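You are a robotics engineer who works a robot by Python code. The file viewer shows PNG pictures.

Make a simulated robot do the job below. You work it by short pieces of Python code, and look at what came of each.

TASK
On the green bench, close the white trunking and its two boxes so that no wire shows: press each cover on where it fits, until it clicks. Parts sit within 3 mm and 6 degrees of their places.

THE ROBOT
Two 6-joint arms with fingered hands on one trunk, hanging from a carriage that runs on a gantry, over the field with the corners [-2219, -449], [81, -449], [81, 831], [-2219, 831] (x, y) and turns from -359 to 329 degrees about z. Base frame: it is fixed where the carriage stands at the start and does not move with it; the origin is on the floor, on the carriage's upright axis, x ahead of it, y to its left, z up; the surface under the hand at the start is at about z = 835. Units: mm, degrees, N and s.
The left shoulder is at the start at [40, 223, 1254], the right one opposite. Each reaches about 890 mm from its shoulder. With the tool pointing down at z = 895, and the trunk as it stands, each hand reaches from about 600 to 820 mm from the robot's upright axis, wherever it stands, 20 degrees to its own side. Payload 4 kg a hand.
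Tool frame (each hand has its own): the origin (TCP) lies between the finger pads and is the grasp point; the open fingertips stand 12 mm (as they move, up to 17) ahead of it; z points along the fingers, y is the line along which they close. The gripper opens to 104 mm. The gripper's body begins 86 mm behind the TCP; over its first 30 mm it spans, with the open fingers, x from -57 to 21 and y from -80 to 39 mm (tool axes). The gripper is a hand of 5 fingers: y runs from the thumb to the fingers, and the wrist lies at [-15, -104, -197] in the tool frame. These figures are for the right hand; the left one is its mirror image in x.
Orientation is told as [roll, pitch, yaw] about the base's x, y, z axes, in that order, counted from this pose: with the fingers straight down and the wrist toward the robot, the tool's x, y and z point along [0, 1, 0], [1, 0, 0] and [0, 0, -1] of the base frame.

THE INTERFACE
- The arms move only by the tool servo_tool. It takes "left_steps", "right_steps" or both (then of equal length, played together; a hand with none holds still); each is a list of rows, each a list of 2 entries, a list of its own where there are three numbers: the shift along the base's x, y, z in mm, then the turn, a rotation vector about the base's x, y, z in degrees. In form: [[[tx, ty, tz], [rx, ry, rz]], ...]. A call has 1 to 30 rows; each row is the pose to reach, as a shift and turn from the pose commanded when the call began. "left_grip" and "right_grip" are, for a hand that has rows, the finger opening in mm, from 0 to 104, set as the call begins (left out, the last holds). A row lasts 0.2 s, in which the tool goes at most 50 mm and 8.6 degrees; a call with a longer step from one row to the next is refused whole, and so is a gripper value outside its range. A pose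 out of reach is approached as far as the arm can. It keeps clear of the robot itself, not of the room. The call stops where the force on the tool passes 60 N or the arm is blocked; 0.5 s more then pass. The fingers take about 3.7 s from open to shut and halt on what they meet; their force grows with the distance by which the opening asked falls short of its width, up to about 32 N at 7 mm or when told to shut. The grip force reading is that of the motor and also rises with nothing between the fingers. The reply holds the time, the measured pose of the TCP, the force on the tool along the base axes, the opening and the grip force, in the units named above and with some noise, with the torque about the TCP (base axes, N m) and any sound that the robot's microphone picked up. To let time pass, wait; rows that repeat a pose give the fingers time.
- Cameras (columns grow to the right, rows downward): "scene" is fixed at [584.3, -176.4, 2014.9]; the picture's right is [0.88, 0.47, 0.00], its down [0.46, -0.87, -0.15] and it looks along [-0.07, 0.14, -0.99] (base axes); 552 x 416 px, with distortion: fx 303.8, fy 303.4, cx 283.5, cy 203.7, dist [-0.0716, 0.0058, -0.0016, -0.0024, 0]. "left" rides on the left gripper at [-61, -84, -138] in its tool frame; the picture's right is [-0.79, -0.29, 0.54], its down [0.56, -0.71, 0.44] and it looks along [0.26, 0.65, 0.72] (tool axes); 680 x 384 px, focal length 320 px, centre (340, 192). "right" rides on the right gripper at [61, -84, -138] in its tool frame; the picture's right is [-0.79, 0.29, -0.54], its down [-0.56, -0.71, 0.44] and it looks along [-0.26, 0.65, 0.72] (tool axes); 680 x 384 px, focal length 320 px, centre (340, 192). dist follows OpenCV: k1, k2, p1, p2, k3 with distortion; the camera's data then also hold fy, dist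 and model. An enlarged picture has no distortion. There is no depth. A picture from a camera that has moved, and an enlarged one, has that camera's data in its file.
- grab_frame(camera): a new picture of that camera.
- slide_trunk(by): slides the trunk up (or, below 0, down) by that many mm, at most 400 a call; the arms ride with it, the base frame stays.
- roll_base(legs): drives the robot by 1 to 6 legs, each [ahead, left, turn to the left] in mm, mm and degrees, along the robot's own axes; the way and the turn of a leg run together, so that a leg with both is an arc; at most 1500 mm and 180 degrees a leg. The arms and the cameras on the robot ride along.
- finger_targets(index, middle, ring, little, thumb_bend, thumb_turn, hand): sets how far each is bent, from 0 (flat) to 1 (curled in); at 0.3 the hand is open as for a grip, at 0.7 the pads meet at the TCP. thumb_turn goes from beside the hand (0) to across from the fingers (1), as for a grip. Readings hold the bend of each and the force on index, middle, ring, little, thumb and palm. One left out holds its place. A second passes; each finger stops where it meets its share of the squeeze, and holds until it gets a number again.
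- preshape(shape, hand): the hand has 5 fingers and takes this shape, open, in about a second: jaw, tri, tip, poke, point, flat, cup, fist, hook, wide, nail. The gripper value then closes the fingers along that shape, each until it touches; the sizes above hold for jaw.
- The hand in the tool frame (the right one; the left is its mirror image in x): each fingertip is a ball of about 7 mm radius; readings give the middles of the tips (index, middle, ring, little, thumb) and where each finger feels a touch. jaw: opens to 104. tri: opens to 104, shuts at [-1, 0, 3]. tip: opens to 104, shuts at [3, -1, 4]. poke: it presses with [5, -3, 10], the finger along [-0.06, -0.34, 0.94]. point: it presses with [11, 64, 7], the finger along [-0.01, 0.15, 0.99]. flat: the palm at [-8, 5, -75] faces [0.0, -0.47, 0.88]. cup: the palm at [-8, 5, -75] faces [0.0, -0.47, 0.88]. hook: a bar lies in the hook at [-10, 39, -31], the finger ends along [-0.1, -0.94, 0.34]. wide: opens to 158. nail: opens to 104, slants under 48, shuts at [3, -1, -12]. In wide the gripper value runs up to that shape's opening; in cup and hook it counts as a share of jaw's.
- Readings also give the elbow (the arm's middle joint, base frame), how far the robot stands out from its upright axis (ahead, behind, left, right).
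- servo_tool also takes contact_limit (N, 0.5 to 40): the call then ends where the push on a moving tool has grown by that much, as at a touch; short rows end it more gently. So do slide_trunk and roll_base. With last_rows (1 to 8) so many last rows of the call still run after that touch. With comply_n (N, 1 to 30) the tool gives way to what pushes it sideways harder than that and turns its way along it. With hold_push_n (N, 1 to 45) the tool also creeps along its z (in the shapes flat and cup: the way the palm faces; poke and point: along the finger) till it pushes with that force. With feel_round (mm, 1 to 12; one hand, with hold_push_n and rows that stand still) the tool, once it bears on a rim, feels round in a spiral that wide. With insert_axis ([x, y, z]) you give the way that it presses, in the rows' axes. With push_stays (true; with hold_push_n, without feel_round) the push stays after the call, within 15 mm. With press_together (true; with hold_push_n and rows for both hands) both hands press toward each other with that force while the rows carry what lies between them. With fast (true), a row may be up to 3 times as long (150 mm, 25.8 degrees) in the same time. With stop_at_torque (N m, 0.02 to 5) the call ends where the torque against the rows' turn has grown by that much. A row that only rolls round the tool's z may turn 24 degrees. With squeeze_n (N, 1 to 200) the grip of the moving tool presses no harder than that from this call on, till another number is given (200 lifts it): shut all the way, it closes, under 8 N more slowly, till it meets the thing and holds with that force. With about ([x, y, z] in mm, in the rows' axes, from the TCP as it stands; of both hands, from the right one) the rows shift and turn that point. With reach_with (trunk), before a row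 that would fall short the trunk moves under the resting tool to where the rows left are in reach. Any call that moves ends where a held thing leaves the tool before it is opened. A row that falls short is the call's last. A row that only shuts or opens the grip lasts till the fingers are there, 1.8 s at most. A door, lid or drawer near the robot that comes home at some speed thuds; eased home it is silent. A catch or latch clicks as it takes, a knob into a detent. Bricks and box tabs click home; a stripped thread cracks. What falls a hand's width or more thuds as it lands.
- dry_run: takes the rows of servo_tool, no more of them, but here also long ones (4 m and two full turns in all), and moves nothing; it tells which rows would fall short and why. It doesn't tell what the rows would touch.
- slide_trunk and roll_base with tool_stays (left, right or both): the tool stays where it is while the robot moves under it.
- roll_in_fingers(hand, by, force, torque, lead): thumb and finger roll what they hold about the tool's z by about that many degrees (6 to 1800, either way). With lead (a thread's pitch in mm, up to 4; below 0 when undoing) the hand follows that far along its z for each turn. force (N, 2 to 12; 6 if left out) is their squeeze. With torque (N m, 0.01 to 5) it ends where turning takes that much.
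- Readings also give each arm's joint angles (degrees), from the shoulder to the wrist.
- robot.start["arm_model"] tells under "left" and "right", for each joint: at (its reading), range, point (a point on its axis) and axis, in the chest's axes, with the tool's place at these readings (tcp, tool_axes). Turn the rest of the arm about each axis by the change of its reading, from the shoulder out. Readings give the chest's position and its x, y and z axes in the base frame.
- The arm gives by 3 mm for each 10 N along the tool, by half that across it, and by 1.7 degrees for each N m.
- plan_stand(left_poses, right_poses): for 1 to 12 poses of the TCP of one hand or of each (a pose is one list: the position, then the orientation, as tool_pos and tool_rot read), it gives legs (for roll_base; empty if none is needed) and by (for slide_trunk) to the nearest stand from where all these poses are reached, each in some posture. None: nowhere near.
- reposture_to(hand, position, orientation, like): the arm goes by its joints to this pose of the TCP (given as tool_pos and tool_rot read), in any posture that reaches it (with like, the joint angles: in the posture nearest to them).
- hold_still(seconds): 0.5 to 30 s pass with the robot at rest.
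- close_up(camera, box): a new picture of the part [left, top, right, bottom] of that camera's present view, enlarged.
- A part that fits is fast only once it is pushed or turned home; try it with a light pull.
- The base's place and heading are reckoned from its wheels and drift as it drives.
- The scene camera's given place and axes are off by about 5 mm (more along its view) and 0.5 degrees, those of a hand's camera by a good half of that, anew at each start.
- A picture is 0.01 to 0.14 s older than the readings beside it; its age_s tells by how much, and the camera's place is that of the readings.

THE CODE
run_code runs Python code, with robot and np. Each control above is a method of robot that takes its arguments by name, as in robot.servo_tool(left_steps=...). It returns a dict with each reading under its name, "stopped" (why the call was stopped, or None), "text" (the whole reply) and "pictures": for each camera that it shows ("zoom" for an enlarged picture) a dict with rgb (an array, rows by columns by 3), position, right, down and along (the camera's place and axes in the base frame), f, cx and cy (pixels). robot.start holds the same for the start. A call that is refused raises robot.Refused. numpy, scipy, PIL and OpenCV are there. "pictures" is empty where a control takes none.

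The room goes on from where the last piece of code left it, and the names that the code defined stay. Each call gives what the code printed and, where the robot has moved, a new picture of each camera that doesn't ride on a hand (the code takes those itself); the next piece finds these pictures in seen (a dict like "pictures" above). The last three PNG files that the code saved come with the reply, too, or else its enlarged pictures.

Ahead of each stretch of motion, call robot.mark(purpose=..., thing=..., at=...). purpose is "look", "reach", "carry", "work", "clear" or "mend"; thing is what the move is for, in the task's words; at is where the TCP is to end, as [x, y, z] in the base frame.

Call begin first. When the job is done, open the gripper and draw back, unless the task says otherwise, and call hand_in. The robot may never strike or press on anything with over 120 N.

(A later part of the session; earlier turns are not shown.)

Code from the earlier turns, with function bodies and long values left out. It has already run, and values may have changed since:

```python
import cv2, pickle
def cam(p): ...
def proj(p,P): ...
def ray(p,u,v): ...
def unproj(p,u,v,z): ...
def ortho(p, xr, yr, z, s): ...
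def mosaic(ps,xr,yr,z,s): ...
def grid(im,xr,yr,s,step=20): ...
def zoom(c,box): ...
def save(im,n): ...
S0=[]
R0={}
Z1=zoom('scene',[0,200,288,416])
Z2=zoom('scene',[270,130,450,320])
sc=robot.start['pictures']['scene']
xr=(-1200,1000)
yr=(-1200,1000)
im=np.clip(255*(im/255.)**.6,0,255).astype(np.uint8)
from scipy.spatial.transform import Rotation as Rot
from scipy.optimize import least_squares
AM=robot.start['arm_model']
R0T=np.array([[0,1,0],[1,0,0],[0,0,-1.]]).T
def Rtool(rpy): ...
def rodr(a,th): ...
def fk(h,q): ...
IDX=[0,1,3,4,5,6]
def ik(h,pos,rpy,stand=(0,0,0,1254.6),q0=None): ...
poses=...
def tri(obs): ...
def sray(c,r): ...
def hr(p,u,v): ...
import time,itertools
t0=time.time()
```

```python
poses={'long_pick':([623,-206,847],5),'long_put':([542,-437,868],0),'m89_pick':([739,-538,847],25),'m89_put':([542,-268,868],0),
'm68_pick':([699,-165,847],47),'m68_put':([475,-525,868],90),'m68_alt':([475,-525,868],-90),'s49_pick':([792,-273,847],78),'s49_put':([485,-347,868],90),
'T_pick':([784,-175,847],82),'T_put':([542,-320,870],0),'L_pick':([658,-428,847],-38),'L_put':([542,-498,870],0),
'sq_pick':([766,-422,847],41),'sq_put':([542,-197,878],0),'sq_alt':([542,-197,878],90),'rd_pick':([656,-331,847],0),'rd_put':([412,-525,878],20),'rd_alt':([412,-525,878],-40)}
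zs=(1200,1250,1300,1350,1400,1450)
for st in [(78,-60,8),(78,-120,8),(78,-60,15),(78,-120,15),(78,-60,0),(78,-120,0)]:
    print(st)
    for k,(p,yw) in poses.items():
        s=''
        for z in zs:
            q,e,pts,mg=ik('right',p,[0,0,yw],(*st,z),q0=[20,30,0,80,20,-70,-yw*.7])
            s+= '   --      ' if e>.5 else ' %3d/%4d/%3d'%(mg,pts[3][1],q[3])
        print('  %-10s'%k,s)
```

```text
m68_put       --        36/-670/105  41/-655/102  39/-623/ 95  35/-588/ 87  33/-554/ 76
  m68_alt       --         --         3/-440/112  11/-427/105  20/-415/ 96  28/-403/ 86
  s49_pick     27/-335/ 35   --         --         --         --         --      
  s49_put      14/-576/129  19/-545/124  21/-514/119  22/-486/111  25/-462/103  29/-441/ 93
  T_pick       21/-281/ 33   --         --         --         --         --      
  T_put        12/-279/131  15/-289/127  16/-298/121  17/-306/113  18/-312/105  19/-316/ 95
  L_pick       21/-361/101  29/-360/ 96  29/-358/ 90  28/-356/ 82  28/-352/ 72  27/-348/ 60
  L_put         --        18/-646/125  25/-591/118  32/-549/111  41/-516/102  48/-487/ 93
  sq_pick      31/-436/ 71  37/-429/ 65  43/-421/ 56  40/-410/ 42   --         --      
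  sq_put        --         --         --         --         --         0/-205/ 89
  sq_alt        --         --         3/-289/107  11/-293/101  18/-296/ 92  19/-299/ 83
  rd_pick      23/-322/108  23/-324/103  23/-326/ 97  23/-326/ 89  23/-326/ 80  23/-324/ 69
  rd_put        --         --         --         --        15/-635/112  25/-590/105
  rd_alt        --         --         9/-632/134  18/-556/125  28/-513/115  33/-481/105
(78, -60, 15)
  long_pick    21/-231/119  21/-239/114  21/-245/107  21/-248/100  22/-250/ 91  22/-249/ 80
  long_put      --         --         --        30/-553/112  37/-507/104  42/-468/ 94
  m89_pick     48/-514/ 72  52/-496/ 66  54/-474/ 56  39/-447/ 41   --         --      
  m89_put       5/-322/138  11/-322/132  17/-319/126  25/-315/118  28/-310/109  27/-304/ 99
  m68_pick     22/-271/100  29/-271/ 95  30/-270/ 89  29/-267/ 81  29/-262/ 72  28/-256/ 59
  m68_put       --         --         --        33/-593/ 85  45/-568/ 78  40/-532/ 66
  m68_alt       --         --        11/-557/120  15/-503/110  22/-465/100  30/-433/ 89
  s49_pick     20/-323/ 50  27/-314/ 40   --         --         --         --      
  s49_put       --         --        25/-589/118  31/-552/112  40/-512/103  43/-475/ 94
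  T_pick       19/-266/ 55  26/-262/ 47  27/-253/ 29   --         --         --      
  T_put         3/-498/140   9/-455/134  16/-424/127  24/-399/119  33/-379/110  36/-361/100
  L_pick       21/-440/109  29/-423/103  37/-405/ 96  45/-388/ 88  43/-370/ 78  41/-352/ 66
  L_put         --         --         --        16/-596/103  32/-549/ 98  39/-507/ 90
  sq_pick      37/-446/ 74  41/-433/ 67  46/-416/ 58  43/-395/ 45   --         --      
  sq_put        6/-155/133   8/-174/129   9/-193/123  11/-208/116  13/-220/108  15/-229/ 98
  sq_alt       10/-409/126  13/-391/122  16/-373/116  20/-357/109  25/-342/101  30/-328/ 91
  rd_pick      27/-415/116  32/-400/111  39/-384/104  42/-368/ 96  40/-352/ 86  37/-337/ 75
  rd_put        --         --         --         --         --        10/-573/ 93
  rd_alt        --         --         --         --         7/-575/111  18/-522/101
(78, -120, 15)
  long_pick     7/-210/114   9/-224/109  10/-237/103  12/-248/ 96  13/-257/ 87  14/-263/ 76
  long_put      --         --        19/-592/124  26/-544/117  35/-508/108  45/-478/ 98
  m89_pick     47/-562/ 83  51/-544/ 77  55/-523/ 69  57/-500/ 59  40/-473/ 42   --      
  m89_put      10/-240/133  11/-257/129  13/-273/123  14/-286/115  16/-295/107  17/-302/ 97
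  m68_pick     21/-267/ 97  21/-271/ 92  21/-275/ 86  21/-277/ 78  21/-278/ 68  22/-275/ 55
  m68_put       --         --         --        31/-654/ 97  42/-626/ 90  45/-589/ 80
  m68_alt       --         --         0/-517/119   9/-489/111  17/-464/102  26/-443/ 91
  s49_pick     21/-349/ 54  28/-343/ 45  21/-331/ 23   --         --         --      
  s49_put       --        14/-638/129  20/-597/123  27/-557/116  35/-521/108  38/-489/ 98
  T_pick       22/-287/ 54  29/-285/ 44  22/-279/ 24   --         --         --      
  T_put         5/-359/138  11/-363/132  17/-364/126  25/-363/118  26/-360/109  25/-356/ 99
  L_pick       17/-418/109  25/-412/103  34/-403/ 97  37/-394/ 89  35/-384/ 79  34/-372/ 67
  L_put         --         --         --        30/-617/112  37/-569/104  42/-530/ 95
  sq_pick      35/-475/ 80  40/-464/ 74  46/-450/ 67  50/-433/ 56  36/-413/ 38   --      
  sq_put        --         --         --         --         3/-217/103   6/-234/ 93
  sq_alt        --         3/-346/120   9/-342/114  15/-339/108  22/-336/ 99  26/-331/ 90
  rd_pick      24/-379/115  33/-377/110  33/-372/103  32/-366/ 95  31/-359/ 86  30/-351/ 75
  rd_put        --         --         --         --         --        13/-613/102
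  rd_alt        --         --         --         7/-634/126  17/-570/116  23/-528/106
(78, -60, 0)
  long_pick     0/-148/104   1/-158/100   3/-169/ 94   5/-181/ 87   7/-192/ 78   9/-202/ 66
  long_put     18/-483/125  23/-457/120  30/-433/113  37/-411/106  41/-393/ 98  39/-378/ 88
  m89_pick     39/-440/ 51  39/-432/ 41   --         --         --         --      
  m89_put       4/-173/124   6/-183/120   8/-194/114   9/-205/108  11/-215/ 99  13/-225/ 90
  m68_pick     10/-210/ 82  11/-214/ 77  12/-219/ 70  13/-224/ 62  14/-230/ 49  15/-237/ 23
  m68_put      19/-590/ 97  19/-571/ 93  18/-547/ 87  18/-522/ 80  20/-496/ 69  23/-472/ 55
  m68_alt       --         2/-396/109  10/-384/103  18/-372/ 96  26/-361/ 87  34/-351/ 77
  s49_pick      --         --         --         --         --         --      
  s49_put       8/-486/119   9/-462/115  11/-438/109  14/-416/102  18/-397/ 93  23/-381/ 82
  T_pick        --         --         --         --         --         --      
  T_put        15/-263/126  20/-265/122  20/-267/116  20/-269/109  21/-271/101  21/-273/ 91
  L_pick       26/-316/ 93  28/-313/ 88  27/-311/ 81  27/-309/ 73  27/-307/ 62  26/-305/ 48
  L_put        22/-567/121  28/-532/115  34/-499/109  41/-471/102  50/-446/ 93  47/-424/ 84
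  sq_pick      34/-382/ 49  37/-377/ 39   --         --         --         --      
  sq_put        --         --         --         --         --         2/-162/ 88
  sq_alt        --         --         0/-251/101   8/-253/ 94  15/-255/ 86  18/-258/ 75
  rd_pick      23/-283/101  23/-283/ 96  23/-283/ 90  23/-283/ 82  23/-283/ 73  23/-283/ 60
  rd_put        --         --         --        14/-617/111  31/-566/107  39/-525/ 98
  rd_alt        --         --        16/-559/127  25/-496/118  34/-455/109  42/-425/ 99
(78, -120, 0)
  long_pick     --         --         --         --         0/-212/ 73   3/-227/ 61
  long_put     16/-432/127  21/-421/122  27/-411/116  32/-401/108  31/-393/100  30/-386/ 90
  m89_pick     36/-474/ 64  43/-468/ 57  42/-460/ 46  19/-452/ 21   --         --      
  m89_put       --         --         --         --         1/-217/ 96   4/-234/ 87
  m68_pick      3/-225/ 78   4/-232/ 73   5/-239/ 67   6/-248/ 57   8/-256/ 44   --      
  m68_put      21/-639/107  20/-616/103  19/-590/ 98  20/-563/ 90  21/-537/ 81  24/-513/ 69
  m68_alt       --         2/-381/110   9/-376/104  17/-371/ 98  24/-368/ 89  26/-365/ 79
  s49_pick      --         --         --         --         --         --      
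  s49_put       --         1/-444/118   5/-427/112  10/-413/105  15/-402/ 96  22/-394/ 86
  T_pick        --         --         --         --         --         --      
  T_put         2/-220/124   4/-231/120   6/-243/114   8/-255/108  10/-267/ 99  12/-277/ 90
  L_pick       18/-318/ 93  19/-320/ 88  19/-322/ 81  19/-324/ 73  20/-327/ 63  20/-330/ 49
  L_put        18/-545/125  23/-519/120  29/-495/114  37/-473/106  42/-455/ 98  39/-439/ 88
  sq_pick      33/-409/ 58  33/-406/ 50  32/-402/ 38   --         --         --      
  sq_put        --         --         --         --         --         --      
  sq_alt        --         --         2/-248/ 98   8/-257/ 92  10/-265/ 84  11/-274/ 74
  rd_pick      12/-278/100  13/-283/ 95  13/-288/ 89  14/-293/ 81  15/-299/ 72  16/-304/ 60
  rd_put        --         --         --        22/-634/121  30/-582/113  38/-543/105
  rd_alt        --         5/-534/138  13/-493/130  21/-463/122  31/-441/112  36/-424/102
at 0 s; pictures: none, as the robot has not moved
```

```python
for k,p in R0.items(): print(k,p['position'],np.round(p['along']*1000,1))
r=robot.grab_frame(camera='right'); print(r.keys()); print(r['text'])
def P6(k): return list(poses[k][0])+[0,0,poses[k][1]]
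for ks in (['long_pick','long_put','m89_pick','m89_put','s49_pick','s49_put','T_pick','T_put'],['m68_pick','m68_put','L_pick','L_put','sq_pick','sq_put','rd_pick','rd_alt'],['s49_pick','T_pick']):
    try: print(robot.plan_stand(right_poses=[P6(k) for k in ks])['text'])
    except Exception as e: print(e)
zs=(1255,1280,1310,1350,1380,1420)
for st in [(78,-90,12)]:
    print(st)
    for k,(p,yw) in poses.items():
        s=''
        for z in zs:
            q,e,pts,mg=ik('right',p,[0,0,yw],(*st,z),q0=[20,30,0,80,20,-70,-yw*.7])
            q2,e2,pts2,mg2=ik('right',np.add(p,[0,0,60]),[0,0,yw],(*st,z),q0=q)
            s+= '   --             ' if max(e,e2)>.5 else ' %3d/%4d/%4d/%3d'%(min(mg,mg2),pts[3][1],pts2[3][1],q[3])
        print('  %-10s'%k,s)
```

```text
box [ 367.7 -327.2 1247.2] [ 647.2 -258.2 -717.3]
tee [ 367.7 -327.2 1247.2] [ 647.2 -258.2 -717.3]
cov1 [ 367.7 -327.2 1247.2] [ 647.2 -258.2 -717.3]
cov2 [ 367.7 -327.2 1247.2] [ 647.2 -258.2 -717.3]
long [ 367.7 -327.2 1247.2] [ 647.2 -258.2 -717.3]
elb [ 367.7 -327.2 1247.2] [ 647.2 -258.2 -717.3]
dict_keys(['stopped', 'text', 'taken', 'pictures'])
taken
legs: None
by: None
legs: [[80.7, -225.0, 0.0], [0.0, 0.0, 30.0]]
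by: 200.0
legs: [[80.7, -150.0, 0.0], [0.0, 0.0, 30.0]]
by: -200.0
(78, -90, 12)
  long_pick     9/-213/-198/108  10/-218/-204/106  10/-225/-212/102  11/-232/-220/ 96  12/-237/-227/ 90  13/-242/-234/ 82
  long_put      --                --                --               20/-522/-580/114  24/-499/-549/109  31/-473/-514/102
  m89_pick     43/-502/-520/ 68  45/-493/-513/ 64  48/-481/-504/ 58  45/-464/-489/ 47  31/-448/-477/ 33   --             
  m89_put       9/-257/-241/128  12/-262/-248/125  15/-269/-256/121  16/-275/-265/115  17/-279/-270/110  18/-283/-277/102
  m68_pick     21/-257/-252/ 90  21/-258/-254/ 87  21/-260/-256/ 83  21/-261/-259/ 76  22/-261/-260/ 71  22/-260/-261/ 62
  m68_put       --                --                --                --               35/-600/-632/ 87  41/-572/-613/ 79
  m68_alt       --                --                --                1/-468/-504/108   6/-452/-485/103  13/-434/-463/ 95
  s49_pick     21/-321/-329/ 30   --                --                --                --                --             
  s49_put      14/-603/-619/125  15/-584/-626/122  18/-560/-607/118  22/-529/-576/112  26/-508/-552/108  32/-481/-522/100
  T_pick       22/-269/-272/ 35  15/-264/-271/ 17   --                --                --                --             
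  T_put         6/-363/-368/130   9/-361/-367/127  12/-357/-364/123  17/-353/-360/117  22/-349/-356/112  28/-344/-351/104
  L_pick       19/-390/-399/100  23/-386/-396/ 97  28/-380/-391/ 92  34/-372/-384/ 86  37/-366/-378/ 80  35/-358/-370/ 71
  L_put         --                --                --                --               27/-558/-619/105  35/-526/-576/ 98
  sq_pick      33/-432/-445/ 67  36/-426/-440/ 63  39/-418/-434/ 57  44/-405/-423/ 46  29/-392/-415/ 31   --             
  sq_put        --                --                --                --                0/-193/-169/107   2/-207/-186/100
  sq_alt        --                --                2/-328/-335/111   7/-324/-330/106  10/-321/-327/101  15/-317/-323/ 94
  rd_pick      24/-360/-365/107  29/-357/-364/104  34/-353/-361/100  33/-348/-356/ 93  32/-343/-352/ 88  31/-336/-346/ 80
  rd_put        --                --                --                --                --                --             
  rd_alt        --                --                --                --                --               10/-535/-608/110
at 0 s; pictures: scene
```

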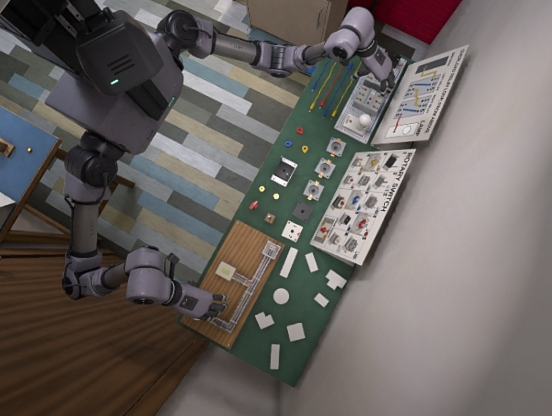

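```python
from scipy.spatial.transform import Slerp
ST={'r':robot.start}
LOG=[]
def upd(r,quiet=False):
    ST['r']=r;LOG.append({k:v for k,v in r.items() if k!='pictures'})
    if not quiet:
        print('\n'.join(l for l in r['text'].split('\n') if not l.startswith(('left_','chest axes','trunk travel','right_shape'))))
    return r
def pos(): return np.array(ST['r']['right_tool_pos'],float)
def rot(): return np.array(ST['r']['right_tool_rot'],float)
def rows_to(P,rpy=None,via=(),v=42,w=7.5,blend=40,nmin=1,rspan=(0,1)):
    p0=pos();Ra=Rtool(rot());Rb=Ra if rpy is None else Rtool(rpy)
    rv=Rot.from_matrix(Rb@Ra.T).as_rotvec(degrees=True)
    W=[p0]+[np.array(x,float) for x in via]+[np.array(P,float)]
    pts=[W[0]]
    for i in range(1,len(W)-1):
        a,b,c=W[i-1],W[i],W[i+1];la=np.linalg.norm(b-a);lc=np.linalg.norm(c-b)
        A=b+(a-b)/la*min(blend,la*.5);C=b+(c-b)/lc*min(blend,lc*.5)
        for t in np.linspace(0,1,12): pts.append((1-t)**2*A+2*t*(1-t)*b+t*t*C)
    pts.append(W[-1]);pts=np.array(pts)
    s=np.r_[0,np.cumsum(np.linalg.norm(np.diff(pts,axis=0),axis=1)+1e-9)];Lh=s[-1]
    for n in range(nmin,31):
        t=(np.arange(n)+.5)/n; vel=np.minimum(1,np.minimum(t,1-t)*n/2.5+.1);u=np.cumsum(vel)/vel.sum()
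        ur=np.clip((u-rspan[0])/(rspan[1]-rspan[0]),0,1)
        if np.diff(np.r_[0,u]).max()*Lh<=v and np.diff(np.r_[0,ur]).max()*np.linalg.norm(rv)<=w: break
    return [[[float(np.interp(a*Lh,s,pts[:,j])-p0[j]) for j in range(3)],[float(x) for x in rv*b]] for a,b in zip(u,ur)]
def go(P,rpy=None,via=(),grip=None,v=42,w=7.5,blend=40,nmin=1,rspan=(0,1),dry=False,quiet=False,**kw):
    rows=rows_to(P,rpy,via,v,w,blend,nmin,rspan)
    if dry: print(len(rows),robot.dry_run(right_steps=rows)['text']);return
    if grip is not None: kw['right_grip']=float(grip)
    return upd(robot.servo_tool(right_steps=rows,**kw),quiet)
def rel(shifts,grip=None,quiet=False,**kw):
    rows=[[[float(x) for x in s[:3]],[float(x) for x in (s[3:] if len(s)>3 else (0,0,0))]] for s in shifts]
    if grip is not None: kw['right_grip']=float(grip)
    return upd(robot.servo_tool(right_steps=rows,**kw),quiet)
def mark(p,t,at): robot.mark(purpose=p,thing=t,at=[float(x) for x in at])
# keep more start views for calibration
R0['full']=robot.grab_frame(camera='right')['pictures']['right']
R0['sw']=zoom('right',[100,270,270,366])
mark('reach','long straight cover',[624,-208,905])
go([624,-208,905],[0,0,5],dry=True)
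upd(robot.preshape(shape='tri',hand='right'))
```

```text
10 every row is in reach
right fingertips at the last pose, as now bent (base frame): [[680.0, -192.0, 902.0], [683.0, -213.0, 901.0], [685.0, -234.0, 905.0], [683.0, -258.0, 923.0], [565.0, -213.0, 903.0]]
t: 0.9
right_tool_pos: [452.3, -388.5, 1109.1]
right_tool_rot: [0.0, 0.0, 0.0]
right_wrist_force: [0.4, -0.2, 0.4]
right_wrist_torque: [0.0, -0.03, -0.03]
right_opening: 104.3
right_grasp_force: 0.0
right_bend: [0.3, 0.3, 0.92, 0.92, 0.3, 0.98]
right_finger forces: [0.1, 0.0, 0.0, 0.0, 0.1, 0.0]
right_fingertips: [[11.3, 58.2, 2.7], [-10.1, 59.1, 4.0], [-25.9, -7.2, -50.1], [-41.6, -10.7, -55.2], [0.1, -59.0, 2.4]]
right_joint angles: [18.6, 65.0, 0.0, 135.2, 59.5, -93.6, 40.1]
right_elbow: [116.3, -535.6, 1123.5]
robot x, y, heading: [1.7, -0.7, 0.2]
stands out: [669.0, 94.0, 487.0, 616.0]
chest position: [-0.7, 0.8, 1254.6]
at 1 s; pictures: scene, 035_zoom.png
```

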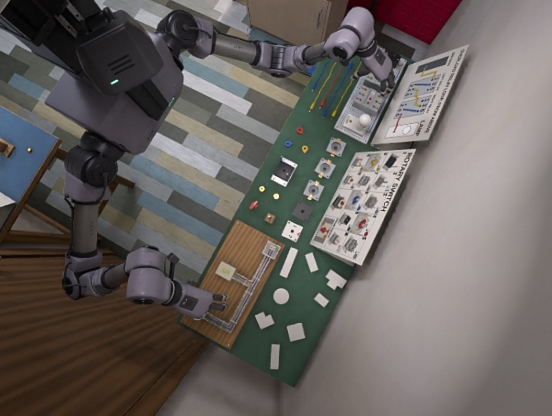

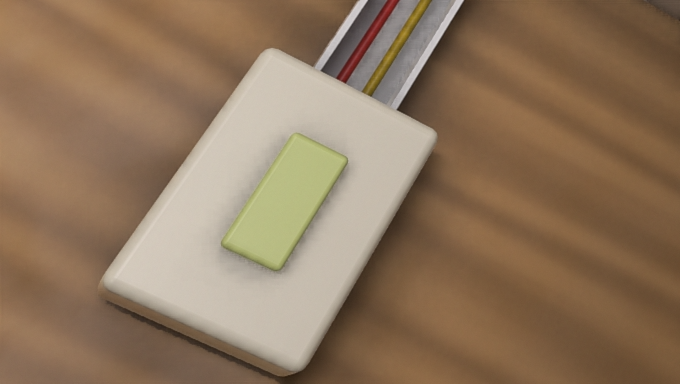

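```python
go([624,-210,905],[0,0,5],grip=44)
def tiles(c='right',nx=3,ny=3,ov=10):
    out=[]
    for j in range(ny):
        for i in range(nx):
            w=680/nx+ov;h=w*384/680
            u=(680-w)*i/(nx-1);v=(384-h)*j/(ny-1)
            out.append(zoom(c,[u,v,u+w,v+h]))
    return out
def stitch(full,ts,k=2):
    H,W=384*k,680*k
    p=dict(full);p['f']=full['f']*k;p['cx']=full['cx']*k;p['cy']=full['cy']*k
    U,V=np.meshgrid(np.arange(W),np.arange(H));acc=np.zeros((H,W,3));n=np.zeros((H,W))
    for t in ts:
        u=((U-p['cx'])/p['f']*t['f']+t['cx']).astype(np.float32);v=((V-p['cy'])/p['f']*t['f']+t['cy']).astype(np.float32)
        m=(u>=0)&(u<=t['rgb'].shape[1]-1)&(v>=0)&(v<=t['rgb'].shape[0]-1)
        acc+=cv2.remap(t['rgb'],u,v,cv2.INTER_LINEAR)*m[...,None];n+=m
    p['rgb']=(acc/np.maximum(n,1)[...,None]).astype(np.uint8);return p
VIEWS={}
def view(name,k=3):
    f=robot.grab_frame(camera='right')['pictures']['right'];ts=tiles()
    p=stitch(f,ts,k);p['tp']=pos();p['tr']=rot();p['tips']=np.array(ST['r']['right_fingertips']);VIEWS[name]=p;return p
def show(p,n,s=2/3): save(cv2.resize(p['rgb'] if isinstance(p,dict) else p,None,fx=s,fy=s,interpolation=cv2.INTER_AREA),n)
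def scene_tiles():
    return [zoom('scene',[u,v,u+92,min(v+69,416)]) for u in range(170,330,50) for v in range(205,360,40)]
v1=view('pre_long');show(v1,'a.png')
S1=scene_tiles()
xr=(340,600);yr=(-620,-300)
save(grid(mosaic(S1,xr,yr,865,3.5),xr,yr,3.5,20),'b.png')
```

```text
t: 3.4
right_tool_pos: [624.6, -208.1, 905.9]
right_tool_rot: [-0.2, 0.0, 4.8]
right_wrist_force: [0.6, -0.5, 0.4]
right_wrist_torque: [0.01, 0.02, 0.01]
right_opening: 42.6
right_grasp_force: 0.1
right_bend: [0.53, 0.53, 0.95, 0.96, 0.54, 1.0]
right_finger forces: [0.0, 0.0, 0.0, 0.0, 0.1, 0.1]
right_fingertips: [[7.7, 29.6, 3.9], [-10.7, 29.5, 4.2], [-26.4, -6.3, -55.0], [-41.7, -10.2, -62.0], [-0.2, -28.6, 3.3]]
right_joint angles: [30.3, -8.4, 0.0, 89.9, -5.6, -83.4, -4.3]
right_elbow: [240.4, -171.3, 977.3]
right joints allow a turn about the tool's z of: [40.0, -110.0]
robot x, y, heading: [1.7, -0.7, 0.2]
stands out: [690.0, 94.0, 487.0, 286.0]
chest position: [-0.7, 0.8, 1254.6]
at 3 s; pictures: scene, a.png, b.png
```

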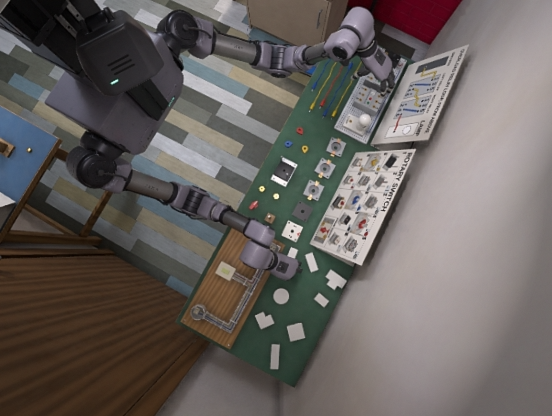

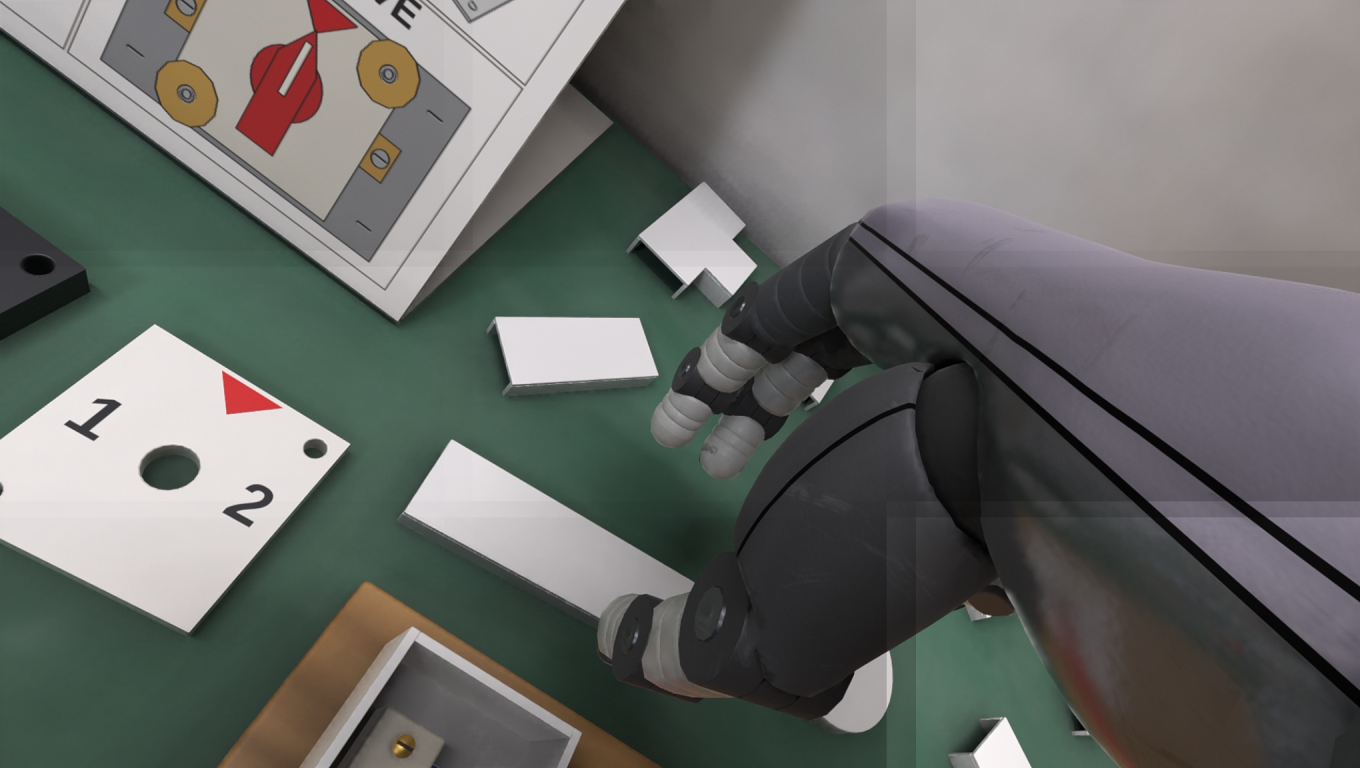

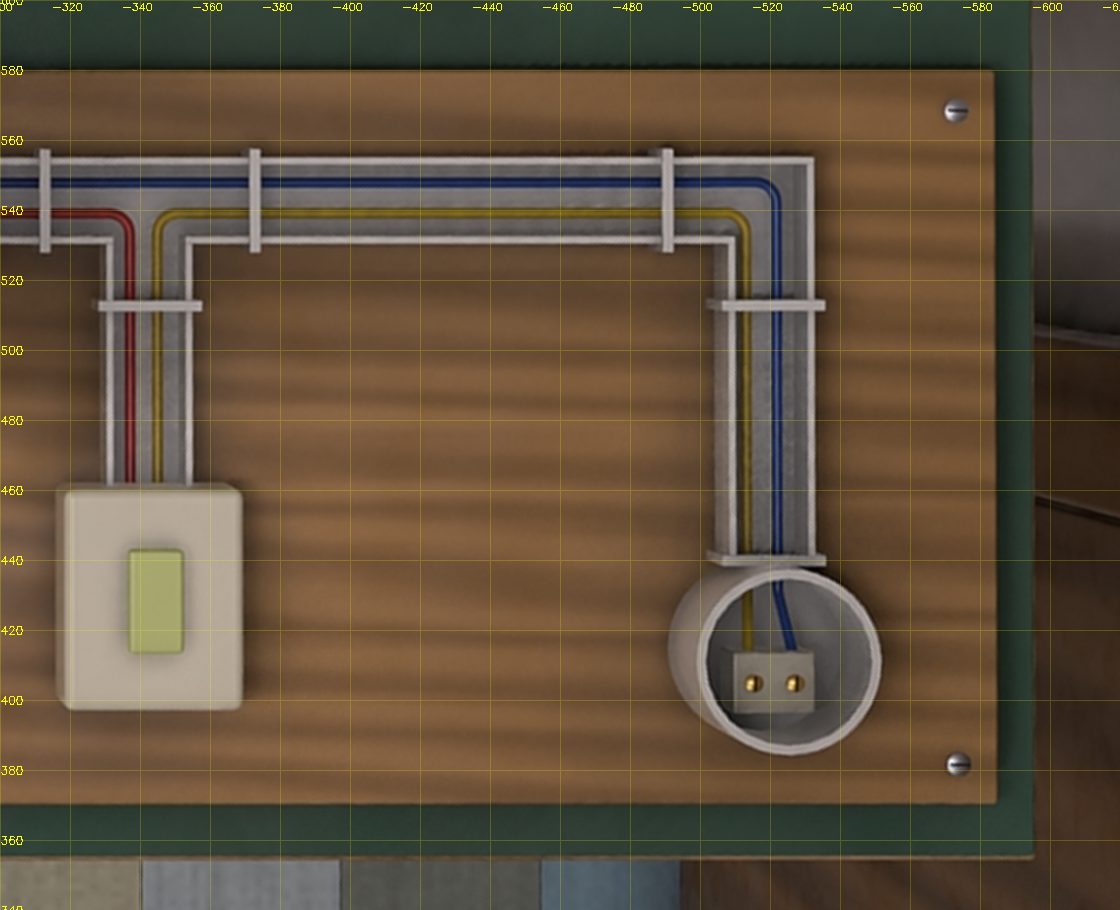

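```python
def corr(p,c,extra=None):
    q=dict(p);M=np.stack([p['right'],p['down'],p['along']],1)
    u,_,vt=np.linalg.svd(M);M=u@vt
    q['position']=p['position']+M@c[3:6]
    M=M@Rot.from_rotvec(c[:3],degrees=True).as_matrix()
    if extra is not None:
        Rx=Rot.from_rotvec(extra[:3],degrees=True).as_matrix();o=p.get('tp',p['position'])
        q['position']=o+Rx@(q['position']-o)+extra[3:6];M=Rx@M
    q['right'],q['down'],q['along']=M.T
    q['cx']=p['cx']-.5;q['cy']=p['cy']-.5
    return q
SC={k:sc[k] for k in('position','right','down','along')};SC.update(f=1800.,cx=0.,cy=0.)
def spx(c,r): return proj(SC,[860-r/2,-100-c/2,840.])
k=1.5
pts={'bnl':[('s',(139,690)),('box',(76,219))],'bnr':[('s',(246,690)),('box',(286,338))],
'bfr':[('s',(246,584)),('box',(423,204)),('v',(582,734))],'bfl':[('s',(139,584)),('box',(239,93)),('v',(412,627))],
'board':[('s',(108,561)),('box',(214,99)),('v',(365,581))],
'lnl':[('s',(101,515)),('long',(107,130)),('v',(401,512))],'lfl':[('s',(96,457)),('long',(177,63)),('v',(451,439))],
'lfr':[('s',(323,435)),('long',(570,279))],'lnr':[('s',(329,493)),('long',(523,349))],
'T1':[('s',(131,19)),('cov1',(400,50)),('v',(704,182))],'T2':[('s',(111,168)),('cov1',(275,114)),('v',(637,235))],
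's49':[('s',(329,72)),('cov1',(573,236))],'L':[('s',(748,428)),('cov2',(403,307))],'L2':[('s',(662,361)),('cov2',(352,204)),('v',(1004,717))],
'sq':[('s',(564,182)),('cov2',(332,29))],
'm1':[('s',(63,352)),('cov1',(48,194)),('v',(495,317))],'m2':[('s',(157,252)),('cov1',(266,211)),('v',(639,318))],'m3':[('s',(200,292)),('cov1',(287,276)),('v',(658,376))],'m4':[('s',(105,391)),('cov1',(67,266)),('v',(511,384))]}
names=list(pts)
def getcam(t,cs,ch): return corr(SC,cs) if t=='s' else corr(v1 if t=='v' else R0[t],ch)
def obs(t,uv): return spx(*uv) if t=='s' else (np.array(uv)*k if t=='v' else np.array(uv))
X0=[tri([hr(getcam(t,np.zeros(6),np.zeros(6)),*obs(t,uv)) for t,uv in pts[n]])[0] for n in names]
def res(x):
    cs,ch=x[:6],x[6:12];X=x[12:].reshape(-1,3);out=[cs/[.5,.5,.5,5,5,10],ch/[.3,.3,.3,3,3,4]]
    for n,P in zip(names,X):
        for t,uv in pts[n]: out.append(proj(getcam(t,cs,ch),P)-obs(t,uv))
    return np.concatenate(out)
s=least_squares(res,np.r_[np.zeros(12),np.ravel(X0)],loss='soft_l1')
np.set_printoptions(precision=2)
CS,CH=s.x[:6],s.x[6:12];print(CS,CH,np.sqrt(np.mean(s.fun**2)))
print(np.sqrt(np.diag(np.linalg.inv(s.jac.T@s.jac)))[:15])
for n,P in zip(names,s.x[12:].reshape(-1,3)): print(n,P)
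Rt=Rtool(v1['tr']);tipsW=v1['tp']+v1['tips']@Rt.T
im=v1['rgb'].copy()
for c,col in((np.zeros(6),(255,0,0)),(CH,(0,255,0))):
    q=corr(v1,c)
    for P in tipsW[[0,1,4]]:
        uv=proj(q,P);d=(P-q['position'])@q['along'];cv2.circle(im,tuple(int(a) for a in uv),int(7*q['f']/d),col,1)
save(cv2.resize(im[520:1080,850:1250],None,fx=2,fy=2),'a.png')
```

```text
[ -0.33   0.33   0.03   1.26  -0.16 -12.35] [-0.19  0.29  0.09 -0.64  0.21  0.66] 0.3542470636272145
[0.26 0.25 0.22 4.66 4.48 4.74 0.22 0.14 0.2  3.01 2.9  3.89 3.46 3.03 3.84]
bnl [ 526.84 -173.11  864.37]
bnr [ 526.96 -226.23  864.78]
bfr [ 579.27 -226.31  866.67]
bfl [ 579.61 -173.52  864.99]
board [ 590.78 -158.24  834.1 ]
lnl [ 614.59 -154.05  829.79]
lfl [ 644.31 -151.67  830.81]
lfr [ 655.02 -267.18  831.9 ]
lnr [ 625.46 -270.07  831.75]
T1 [ 866.28 -170.1   834.19]
T2 [ 791.3  -159.16  833.21]
s49 [ 839.92 -270.29  832.16]
L [ 658.01 -482.29  836.54]
L2 [ 692.47 -439.17  835.05]
sq [ 783.79 -390.48  831.84]
m1 [ 697.5  -134.95  831.55]
m2 [ 748.58 -183.01  831.54]
m3 [ 727.91 -204.62  831.58]
m4 [ 677.59 -156.01  830.51]
at 3 s; pictures: a.png
```

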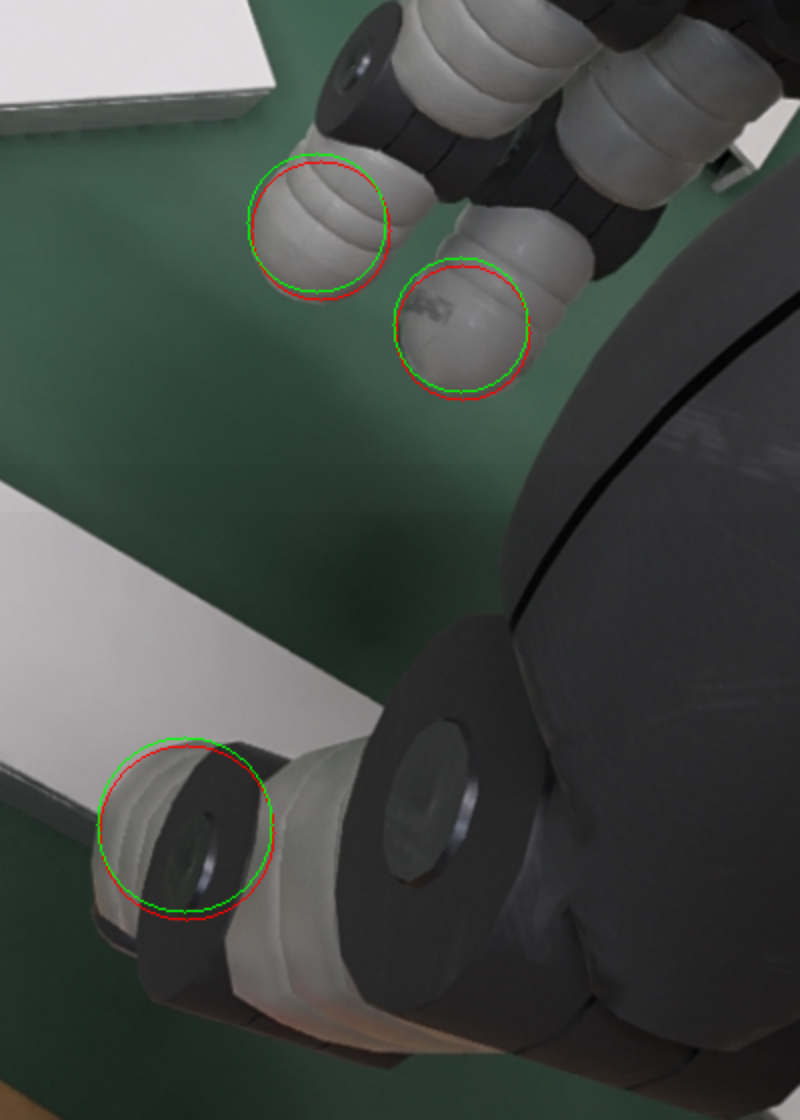

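```python
from scipy.ndimage import map_coordinates, gaussian_filter
def stitch_any(ts,f):
    lo=np.min([[-t['cx']/t['f'],-t['cy']/t['f']] for t in ts],0);hi=np.max([[(t['rgb'].shape[1]-t['cx'])/t['f'],(t['rgb'].shape[0]-t['cy'])/t['f']] for t in ts],0)
    W,H=((hi-lo)*f).astype(int);p={k:ts[0][k] for k in('position','right','down','along')};p.update(f=f,cx=-lo[0]*f,cy=-lo[1]*f)
    U,V=np.meshgrid(np.arange(W),np.arange(H));acc=np.zeros((H,W,3));n=np.zeros((H,W))
    for t in ts:
        u=((U+.5-p['cx'])/f*t['f']+t['cx']-.5).astype(np.float32);v=((V+.5-p['cy'])/f*t['f']+t['cy']-.5).astype(np.float32)
        m=np.clip(np.minimum(np.minimum(u,t['rgb'].shape[1]-1-u),np.minimum(v,t['rgb'].shape[0]-1-v)),0,30)
        acc+=cv2.remap(t['rgb'],u,v,cv2.INTER_CUBIC)*m[...,None];n+=m
    p['rgb']=(acc/np.maximum(n,1e-6)[...,None]).astype(np.uint8);return p
VIEWS['s0']=stitch_any(S0,1800.);VIEWS['s1']=stitch_any(S1,1800.)
for k_ in ('s0','s1'): VIEWS[k_]['scene']=True
VIEWS['start']=stitch_any([R0[k_] for k_ in R0 if k_!='full'],1300.);VIEWS['start']['tp']=np.array(robot.start['right_tool_pos'])
qs=corr(SC,CS)
def s2w(c,r,z): return unproj(qs,*spx(c,r),z)
def rectfrom(cs,z):
    P=np.array([s2w(*c,z) for c in cs]);c=P.mean(0);d=(P[1]-P[0]+P[2]-P[3])/2;e=(P[3]-P[0]+P[2]-P[1])/2
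    return c[0],c[1],np.degrees(np.arctan2(d[1],d[0])),np.linalg.norm(d),np.linalg.norm(e)
M={}
# yaw = direction across the cover (closing direction)
for n,cs in {'long':[(101,515),(96,457),(323,435),(329,493)],'m89':[(806,306),(782,254),(943,178),(968,231)],'m68':[(105,391),(63,352),(157,252),(200,292)],'s49':[(366,179),(309,168),(329,72),(386,84)],'sq':[(639,267),(564,182),(649,108),(724,192)]}.items():
    a=rectfrom(cs,831.5);print(n,np.array(a));M[n+'_x'],M[n+'_y'],M[n+'_a'],M[n+'_L']=a[0],a[1],a[2],a[4]
a=rectfrom([(179,177),(111,168),(131,19),(199,28)],834);print('T',np.array(a));M['T_x'],M['T_y'],M['T_a']=a[:3]
c=(s2w(748,428,834)+s2w(651,439,834))/2;M['L_x'],M['L_y'],M['L_a']=c[0],c[1],-38
c=s2w(462.5,408,832);M['rd_x'],M['rd_y'],M['rd_a'],M['rd_R']=c[0],c[1],0,29.2
M.update(W=29.6,Wf=34.4,A=37.7,zs=831.5,zf=834,zl=832)
def b2w(c,r,z):
    return unproj(qs,*proj(SC,[600-r/3.5,-300-c/3.5,865.]),z)
c=b2w(149.5,200,851);M.update(bx=c[0],by=c[1],ba=0.,zt=851,zbr=853,zbox=865.5,zboard=835,w=25,wb=29.8,db=30.3,tb=3)
M['vL']=b2w(772,200,851)[1]-c[1]
M['vbox']=-199.8-c[1];M['Wbox']=53
c2=b2w(790,662,865.5);M['urd']=c2[0]-c[0];M['Rbox']=26.8;M['ubr']=b2w(772,560,853)[0]-c[0]
print(c,c2)
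a=s2w(108,561,835);b=s2w(987,988,835);M.update(bu1=a[0]-c[0],bv1=a[1]-c[1],bu0=b[0]-c[0],bv0=b[1]-c[1])
def rect(u0,u1,v0,v1): return [(u0,v0),(u1,v0),(u1,v1),(u0,v1)]
def circ(u,v,R,n=32): return [(u+R*np.cos(t),v+R*np.sin(t)) for t in np.arange(n)*2*np.pi/n]
def place(poly,x,y,a,z):
    p=np.array(poly,float);c,s=np.cos(np.radians(a)),np.sin(np.radians(a))
    return np.stack([x+c*p[:,0]-s*p[:,1],y+s*p[:,0]+c*p[:,1],np.full(len(p),z)],1)
def shape(M,n):
    h=M['Wf']/2;A=M['A']
    if n in('long','m89','m68','s49'): return rect(-M['W']/2,M['W']/2,-M[n+'_L']/2,M[n+'_L']/2),M['zs']
    if n=='sq': return rect(-M['sq_L']/2,M['sq_L']/2,-M['sq_L']/2,M['sq_L']/2),M['zl']
    if n=='rd': return circ(0,0,M['rd_R']),M['zl']
    if n=='T': return [(-h,-A),(h,-A),(h,A),(-h,A),(-h,h),(-A,h),(-A,-h),(-h,-h)],M['zf']
    if n=='L': return [(h,-h),(h,A),(-h,A),(-h,h),(-A,h),(-A,-h)],M['zf']
COV=['long','m89','m68','s49','sq','rd','T','L']
FIX=['trunk','br1','br2','br3','br4','br5','br6','box','rbox','board']
def poly(M,n):
    if n in COV:
        sh,z=shape(M,n);return place(sh,M[n+'_x'],M[n+'_y'],M[n+'_a'],z)
    h=M['w']/2;vL=M['vL'];t=M['tb']/2;wb=M['wb']/2;d=M['db'];B=M['Wbox']/2
    if n=='trunk': sh,z=[(h,vL-h),(h,M['vbox']-B),(-h,M['vbox']-B),(-h,h),(-80,h),(-80,-h),(-h,-h),(-h,vL+h),(-100,vL+h),(-100,vL-h)],M['zt']
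    elif n.startswith('br'):
        sh={'br1':rect(-wb,wb,d-t,d+t),'br2':rect(-wb,wb,-d-t,-d+t),'br3':rect(-d-t,-d+t,-wb,wb),'br4':rect(-wb,wb,vL+d-t,vL+d+t),'br5':rect(-d-t,-d+t,vL-wb,vL+wb),'br6':rect(M['ubr']-t,M['ubr']+t,vL-wb,vL+wb)}[n];z=M['zbr']
    elif n=='box': sh,z=rect(-B,B,M['vbox']-B,M['vbox']+B),M['zbox']
    elif n=='rbox': sh,z=circ(M['urd'],vL,M['Rbox']),M['zbox']
    elif n=='board': sh,z=rect(M['bu0'],M['bu1'],M['bv0'],M['bv1']),M['zboard']
    return place(sh,M['bx'],M['by'],M['ba'],z)
EX={}
def vcam(n,cs=None,ch=None,ex=None):
    p=VIEWS[n]
    if p.get('scene'): return corr(p,CS if cs is None else cs)
    return corr(p,CH if ch is None else ch,EX.get(n) if ex is None else ex)
def gray(p,kind):
    key='g_'+kind
    if key not in p:
        a=p['rgb'].astype(np.float32)
        p[key]=gaussian_filter(a[...,2] if kind=='w' else 2*a[...,0],.7)
    return p[key]
def detect(vn,P,win,kind='w',q=None,skip=(),step=5,minb=120,ming=6):
    p=VIEWS[vn];q=q or vcam(vn);G=gray(p,kind);H,W=G.shape;out=[]
    for i in range(len(P)):
        if i in skip: continue
        A,B=P[i],P[(i+1)%len(P)];L=np.linalg.norm(B-A)
        dep=max(60,((A+B)/2-q['position'])@q['along']);m=min(1.5,L*.4)
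        n=int(np.clip((L-2*m)*q['f']/dep/step,1,40));ts=np.linspace(m,L-m,n) if n>1 else [L/2]
        e=(B-A)/L;outw=np.cross(e,[0,0,1.])
        for t in ts:
            X=A+e*t
            if (X-q['position'])@q['along']<40: continue
            u=proj(q,X);tg=proj(q,X+e*.5)-u;tg/=np.linalg.norm(tg);nr=np.array([tg[1],-tg[0]])
            if nr@(proj(q,X+outw*.5)-u)<0: nr=-nr
            if not(win+4<u[0]<W-win-4 and win+4<u[1]<H-win-4): continue
            s=np.arange(-win-2,win+2.01,.25)
            pr=np.mean([map_coordinates(G,[(u+tg*o)[1]+s*nr[1],(u+tg*o)[0]+s*nr[0]],order=1) for o in(-1.5,0,1.5)],0)
            g=np.zeros_like(pr);g[2:-2]=pr[:-4]-pr[4:]
            g2=g*(np.r_[np.zeros(6),pr[:-6]]>max(minb,.85*pr.max()));g2[:8]=0;g2[-8:]=0
            j=int(np.argmax(g2))
            if g2[j]<ming or j<=8 or j>=len(s)-9 or pr.min()<3: continue
            wv=np.clip(g[j-5:j+6]-.4*g[j],0,None);s0=(wv*s[j-5:j+6]).sum()/wv.sum()
            out.append((i,*(u+nr*s0)))
    return np.array(out).reshape(-1,3)
def eres(q,P,o):
    i=o[:,0].astype(int);A=P[i]-q['position'];B=P[(i+1)%len(P)]-q['position'];N=np.cross(A,B)
    a=N@q['right'];b=N@q['down'];c=N@q['along']
    return (a*(o[:,1]-q['cx'])+b*(o[:,2]-q['cy'])+c*q['f'])/np.hypot(a,b)
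SEE={'s0':COV+[f for f in FIX if f not in('rbox','br6')],'s1':[c for c in COV if c!='long']+[f for f in FIX if f!='box'],
 'start':COV+['trunk','br1','br2','br3','br4','box','board'],'pre_long':['long','m68','T','box','board']}
OBS={}
def detect_all(win,vs=None):
    for vn in vs or SEE:
        for n in SEE[vn]:
            OBS[vn,n]=detect(vn,poly(M,n),win,'r' if n=='board' else 'w',skip=(1,4,8) if n=='trunk' else ())
TIP=[('pre_long',0,(850+321/2,520+232/2)),('pre_long',1,(850+462/2,520+331/2))]
def BA(fixed=('rd_a',)):
    global CS,CH
    keys=[k for k in M if k not in fixed];hv=[v for v in SEE if not VIEWS[v].get('scene')];M0=np.array([M[k] for k in keys],float)
    def f(x):
        m=dict(M);m.update(zip(keys,x[12:12+len(keys)]));ex=x[12+len(keys):].reshape(-1,6)
        out=[3*x[:6]/[.5,.5,.5,5,5,12],3*x[6:12]/[.3,.3,.3,3,3,4],(x[12:12+len(keys)]-M0)*.01]
        out+=[3*e/VIEWS[v].get('sig',[.04,.04,.04,.2,.2,.2]) for v,e in zip(hv,ex)]
        cams={v:vcam(v,x[:6],x[6:12],ex[hv.index(v)] if v in hv else None) for v in SEE};Ps={n:poly(m,n) for n in COV+FIX}
        for v,i,uv in TIP:
            p=VIEWS[v];out.append(2*(proj(corr(p,x[6:12]),p['tp']+Rtool(p['tr'])@p['tips'][i])-uv))
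        for k,(val,sg) in PRI.items(): out.append([3*(m[k]-val)/sg])
        e=np.concatenate([eres(cams[v],Ps[n],o) for (v,n),o in OBS.items() if len(o) and v in SEE and n in SEE[v]])
        f.e=e
        out.append(np.sign(e)*np.sqrt(np.log1p((e/.5)**2)))
        return np.concatenate(out)
    s=least_squares(f,np.r_[CS,CH,M0,np.ravel([EX.get(v,np.zeros(6)) for v in hv])],max_nfev=25)
    CS,CH=s.x[:6],s.x[6:12];M.update(zip(keys,s.x[12:12+len(keys)]))
    for v,e in zip(hv,s.x[12+len(keys):].reshape(-1,6)): EX[v]=e
    print('n',len(f.e),'med',np.median(np.abs(f.e)),'CS',CS,'CH',CH)
PRI={}
def overlay(vn,polys,q=None,obs=()):
    q=q or vcam(vn);im=VIEWS[vn]['rgb'].copy()
    for P in polys:
        for i in range(len(P)):
            X=np.linspace(P[i],P[(i+1)%len(P)],20);X=X[(X-q['position'])@q['along']>40]
            if len(X)>1: cv2.polylines(im,[np.round(proj(q,X)*16).astype(np.int32)],False,(255,0,0),1,cv2.LINE_AA,4)
    for o in obs:
        for _,u,v in o: cv2.circle(im,(int(round(u)),int(round(v))),1,(0,255,0),-1)
    return im
for win in(5,3,2):
    detect_all(win);BA()
print({k:round(float(v),2) for k,v in M.items()});print(EX)
save(overlay('s1',[poly(M,n) for n in SEE['s1']]),'a.png');save(overlay('start',[poly(M,n) for n in SEE['start']]),'b.png')
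```

```text
long [ 634.75 -210.77    5.32   29.66  116.33]
m89 [ 752.92 -548.65   24.82   29.53   91.03]
m68 [ 712.86 -169.65   47.     29.55   69.9 ]
s49 [ 812.67 -279.98   78.52   29.63   49.8 ]
sq [ 781.12 -431.05   41.45   57.58   57.71]
T [ 826.44 -181.89   82.39   34.88   76.56]
[ 553.1  -350.45  851.  ] [ 419.97 -532.82  865.5 ]
n 3435 med 0.0635783167674936 CS [-0.41  0.46  0.14 -0.1  -1.66 -9.92] CH [-0.31  0.15  0.37 -0.31 -0.87  1.26]
n 3429 med 0.064812408474549 CS [-0.4   0.46  0.14 -0.13 -1.54 -9.98] CH [-0.31  0.15  0.37 -0.31 -0.88  1.24]
n 3434 med 0.0653989703813013 CS [ -0.4    0.46   0.14  -0.16  -1.5  -10.01] CH [-0.31  0.15  0.37 -0.31 -0.88  1.24]
{'long_x': 635.61, 'long_y': -209.93, 'long_a': 5.22, 'long_L': 116.18, 'm89_x': 752.89, 'm89_y': -547.67, 'm89_a': 24.69, 'm89_L': 90.89, 'm68_x': 713.77, 'm68_y': -168.95, 'm68_a': 46.34, 'm68_L': 70.09, 's49_x': 813.1, 's49_y': -279.32, 's49_a': 77.75, 's49_L': 50.18, 'sq_x': 781.34, 'sq_y': -430.5, 'sq_a': 41.15, 'sq_L': 58.1, 'T_x': 826.98, 'T_y': -181.66, 'T_a': 81.89, 'L_x': 655.33, 'L_y': -457.39, 'L_a': -37.85, 'rd_x': 669.07, 'rd_y': -337.34, 'rd_a': 0.0, 'rd_R': 29.63, 'W': 30.02, 'Wf': 35.14, 'A': 38.19, 'zs': 831.43, 'zf': 834.29, 'zl': 830.76, 'bx': 553.4, 'by': -349.23, 'ba': -0.18, 'zt': 850.81, 'zbr': 852.76, 'zbox': 865.88, 'zboard': 834.91, 'w': 25.15, 'wb': 30.13, 'db': 30.6, 'tb': 3.07, 'vL': -181.62, 'vbox': 150.44, 'Wbox': 53.14, 'urd': -132.54, 'Rbox': 26.74, 'ubr': -104.9, 'bu1': 37.94, 'bv1': 192.46, 'bu0': -178.43, 'bv0': -252.61}
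{'start': array([-0.01,  0.03, -0.02, -0.03, -0.12, -0.15]), 'pre_long': array([ 0.01, -0.03,  0.02,  0.03,  0.12,  0.14])}
at 3 s; pictures: a.png, b.png
```

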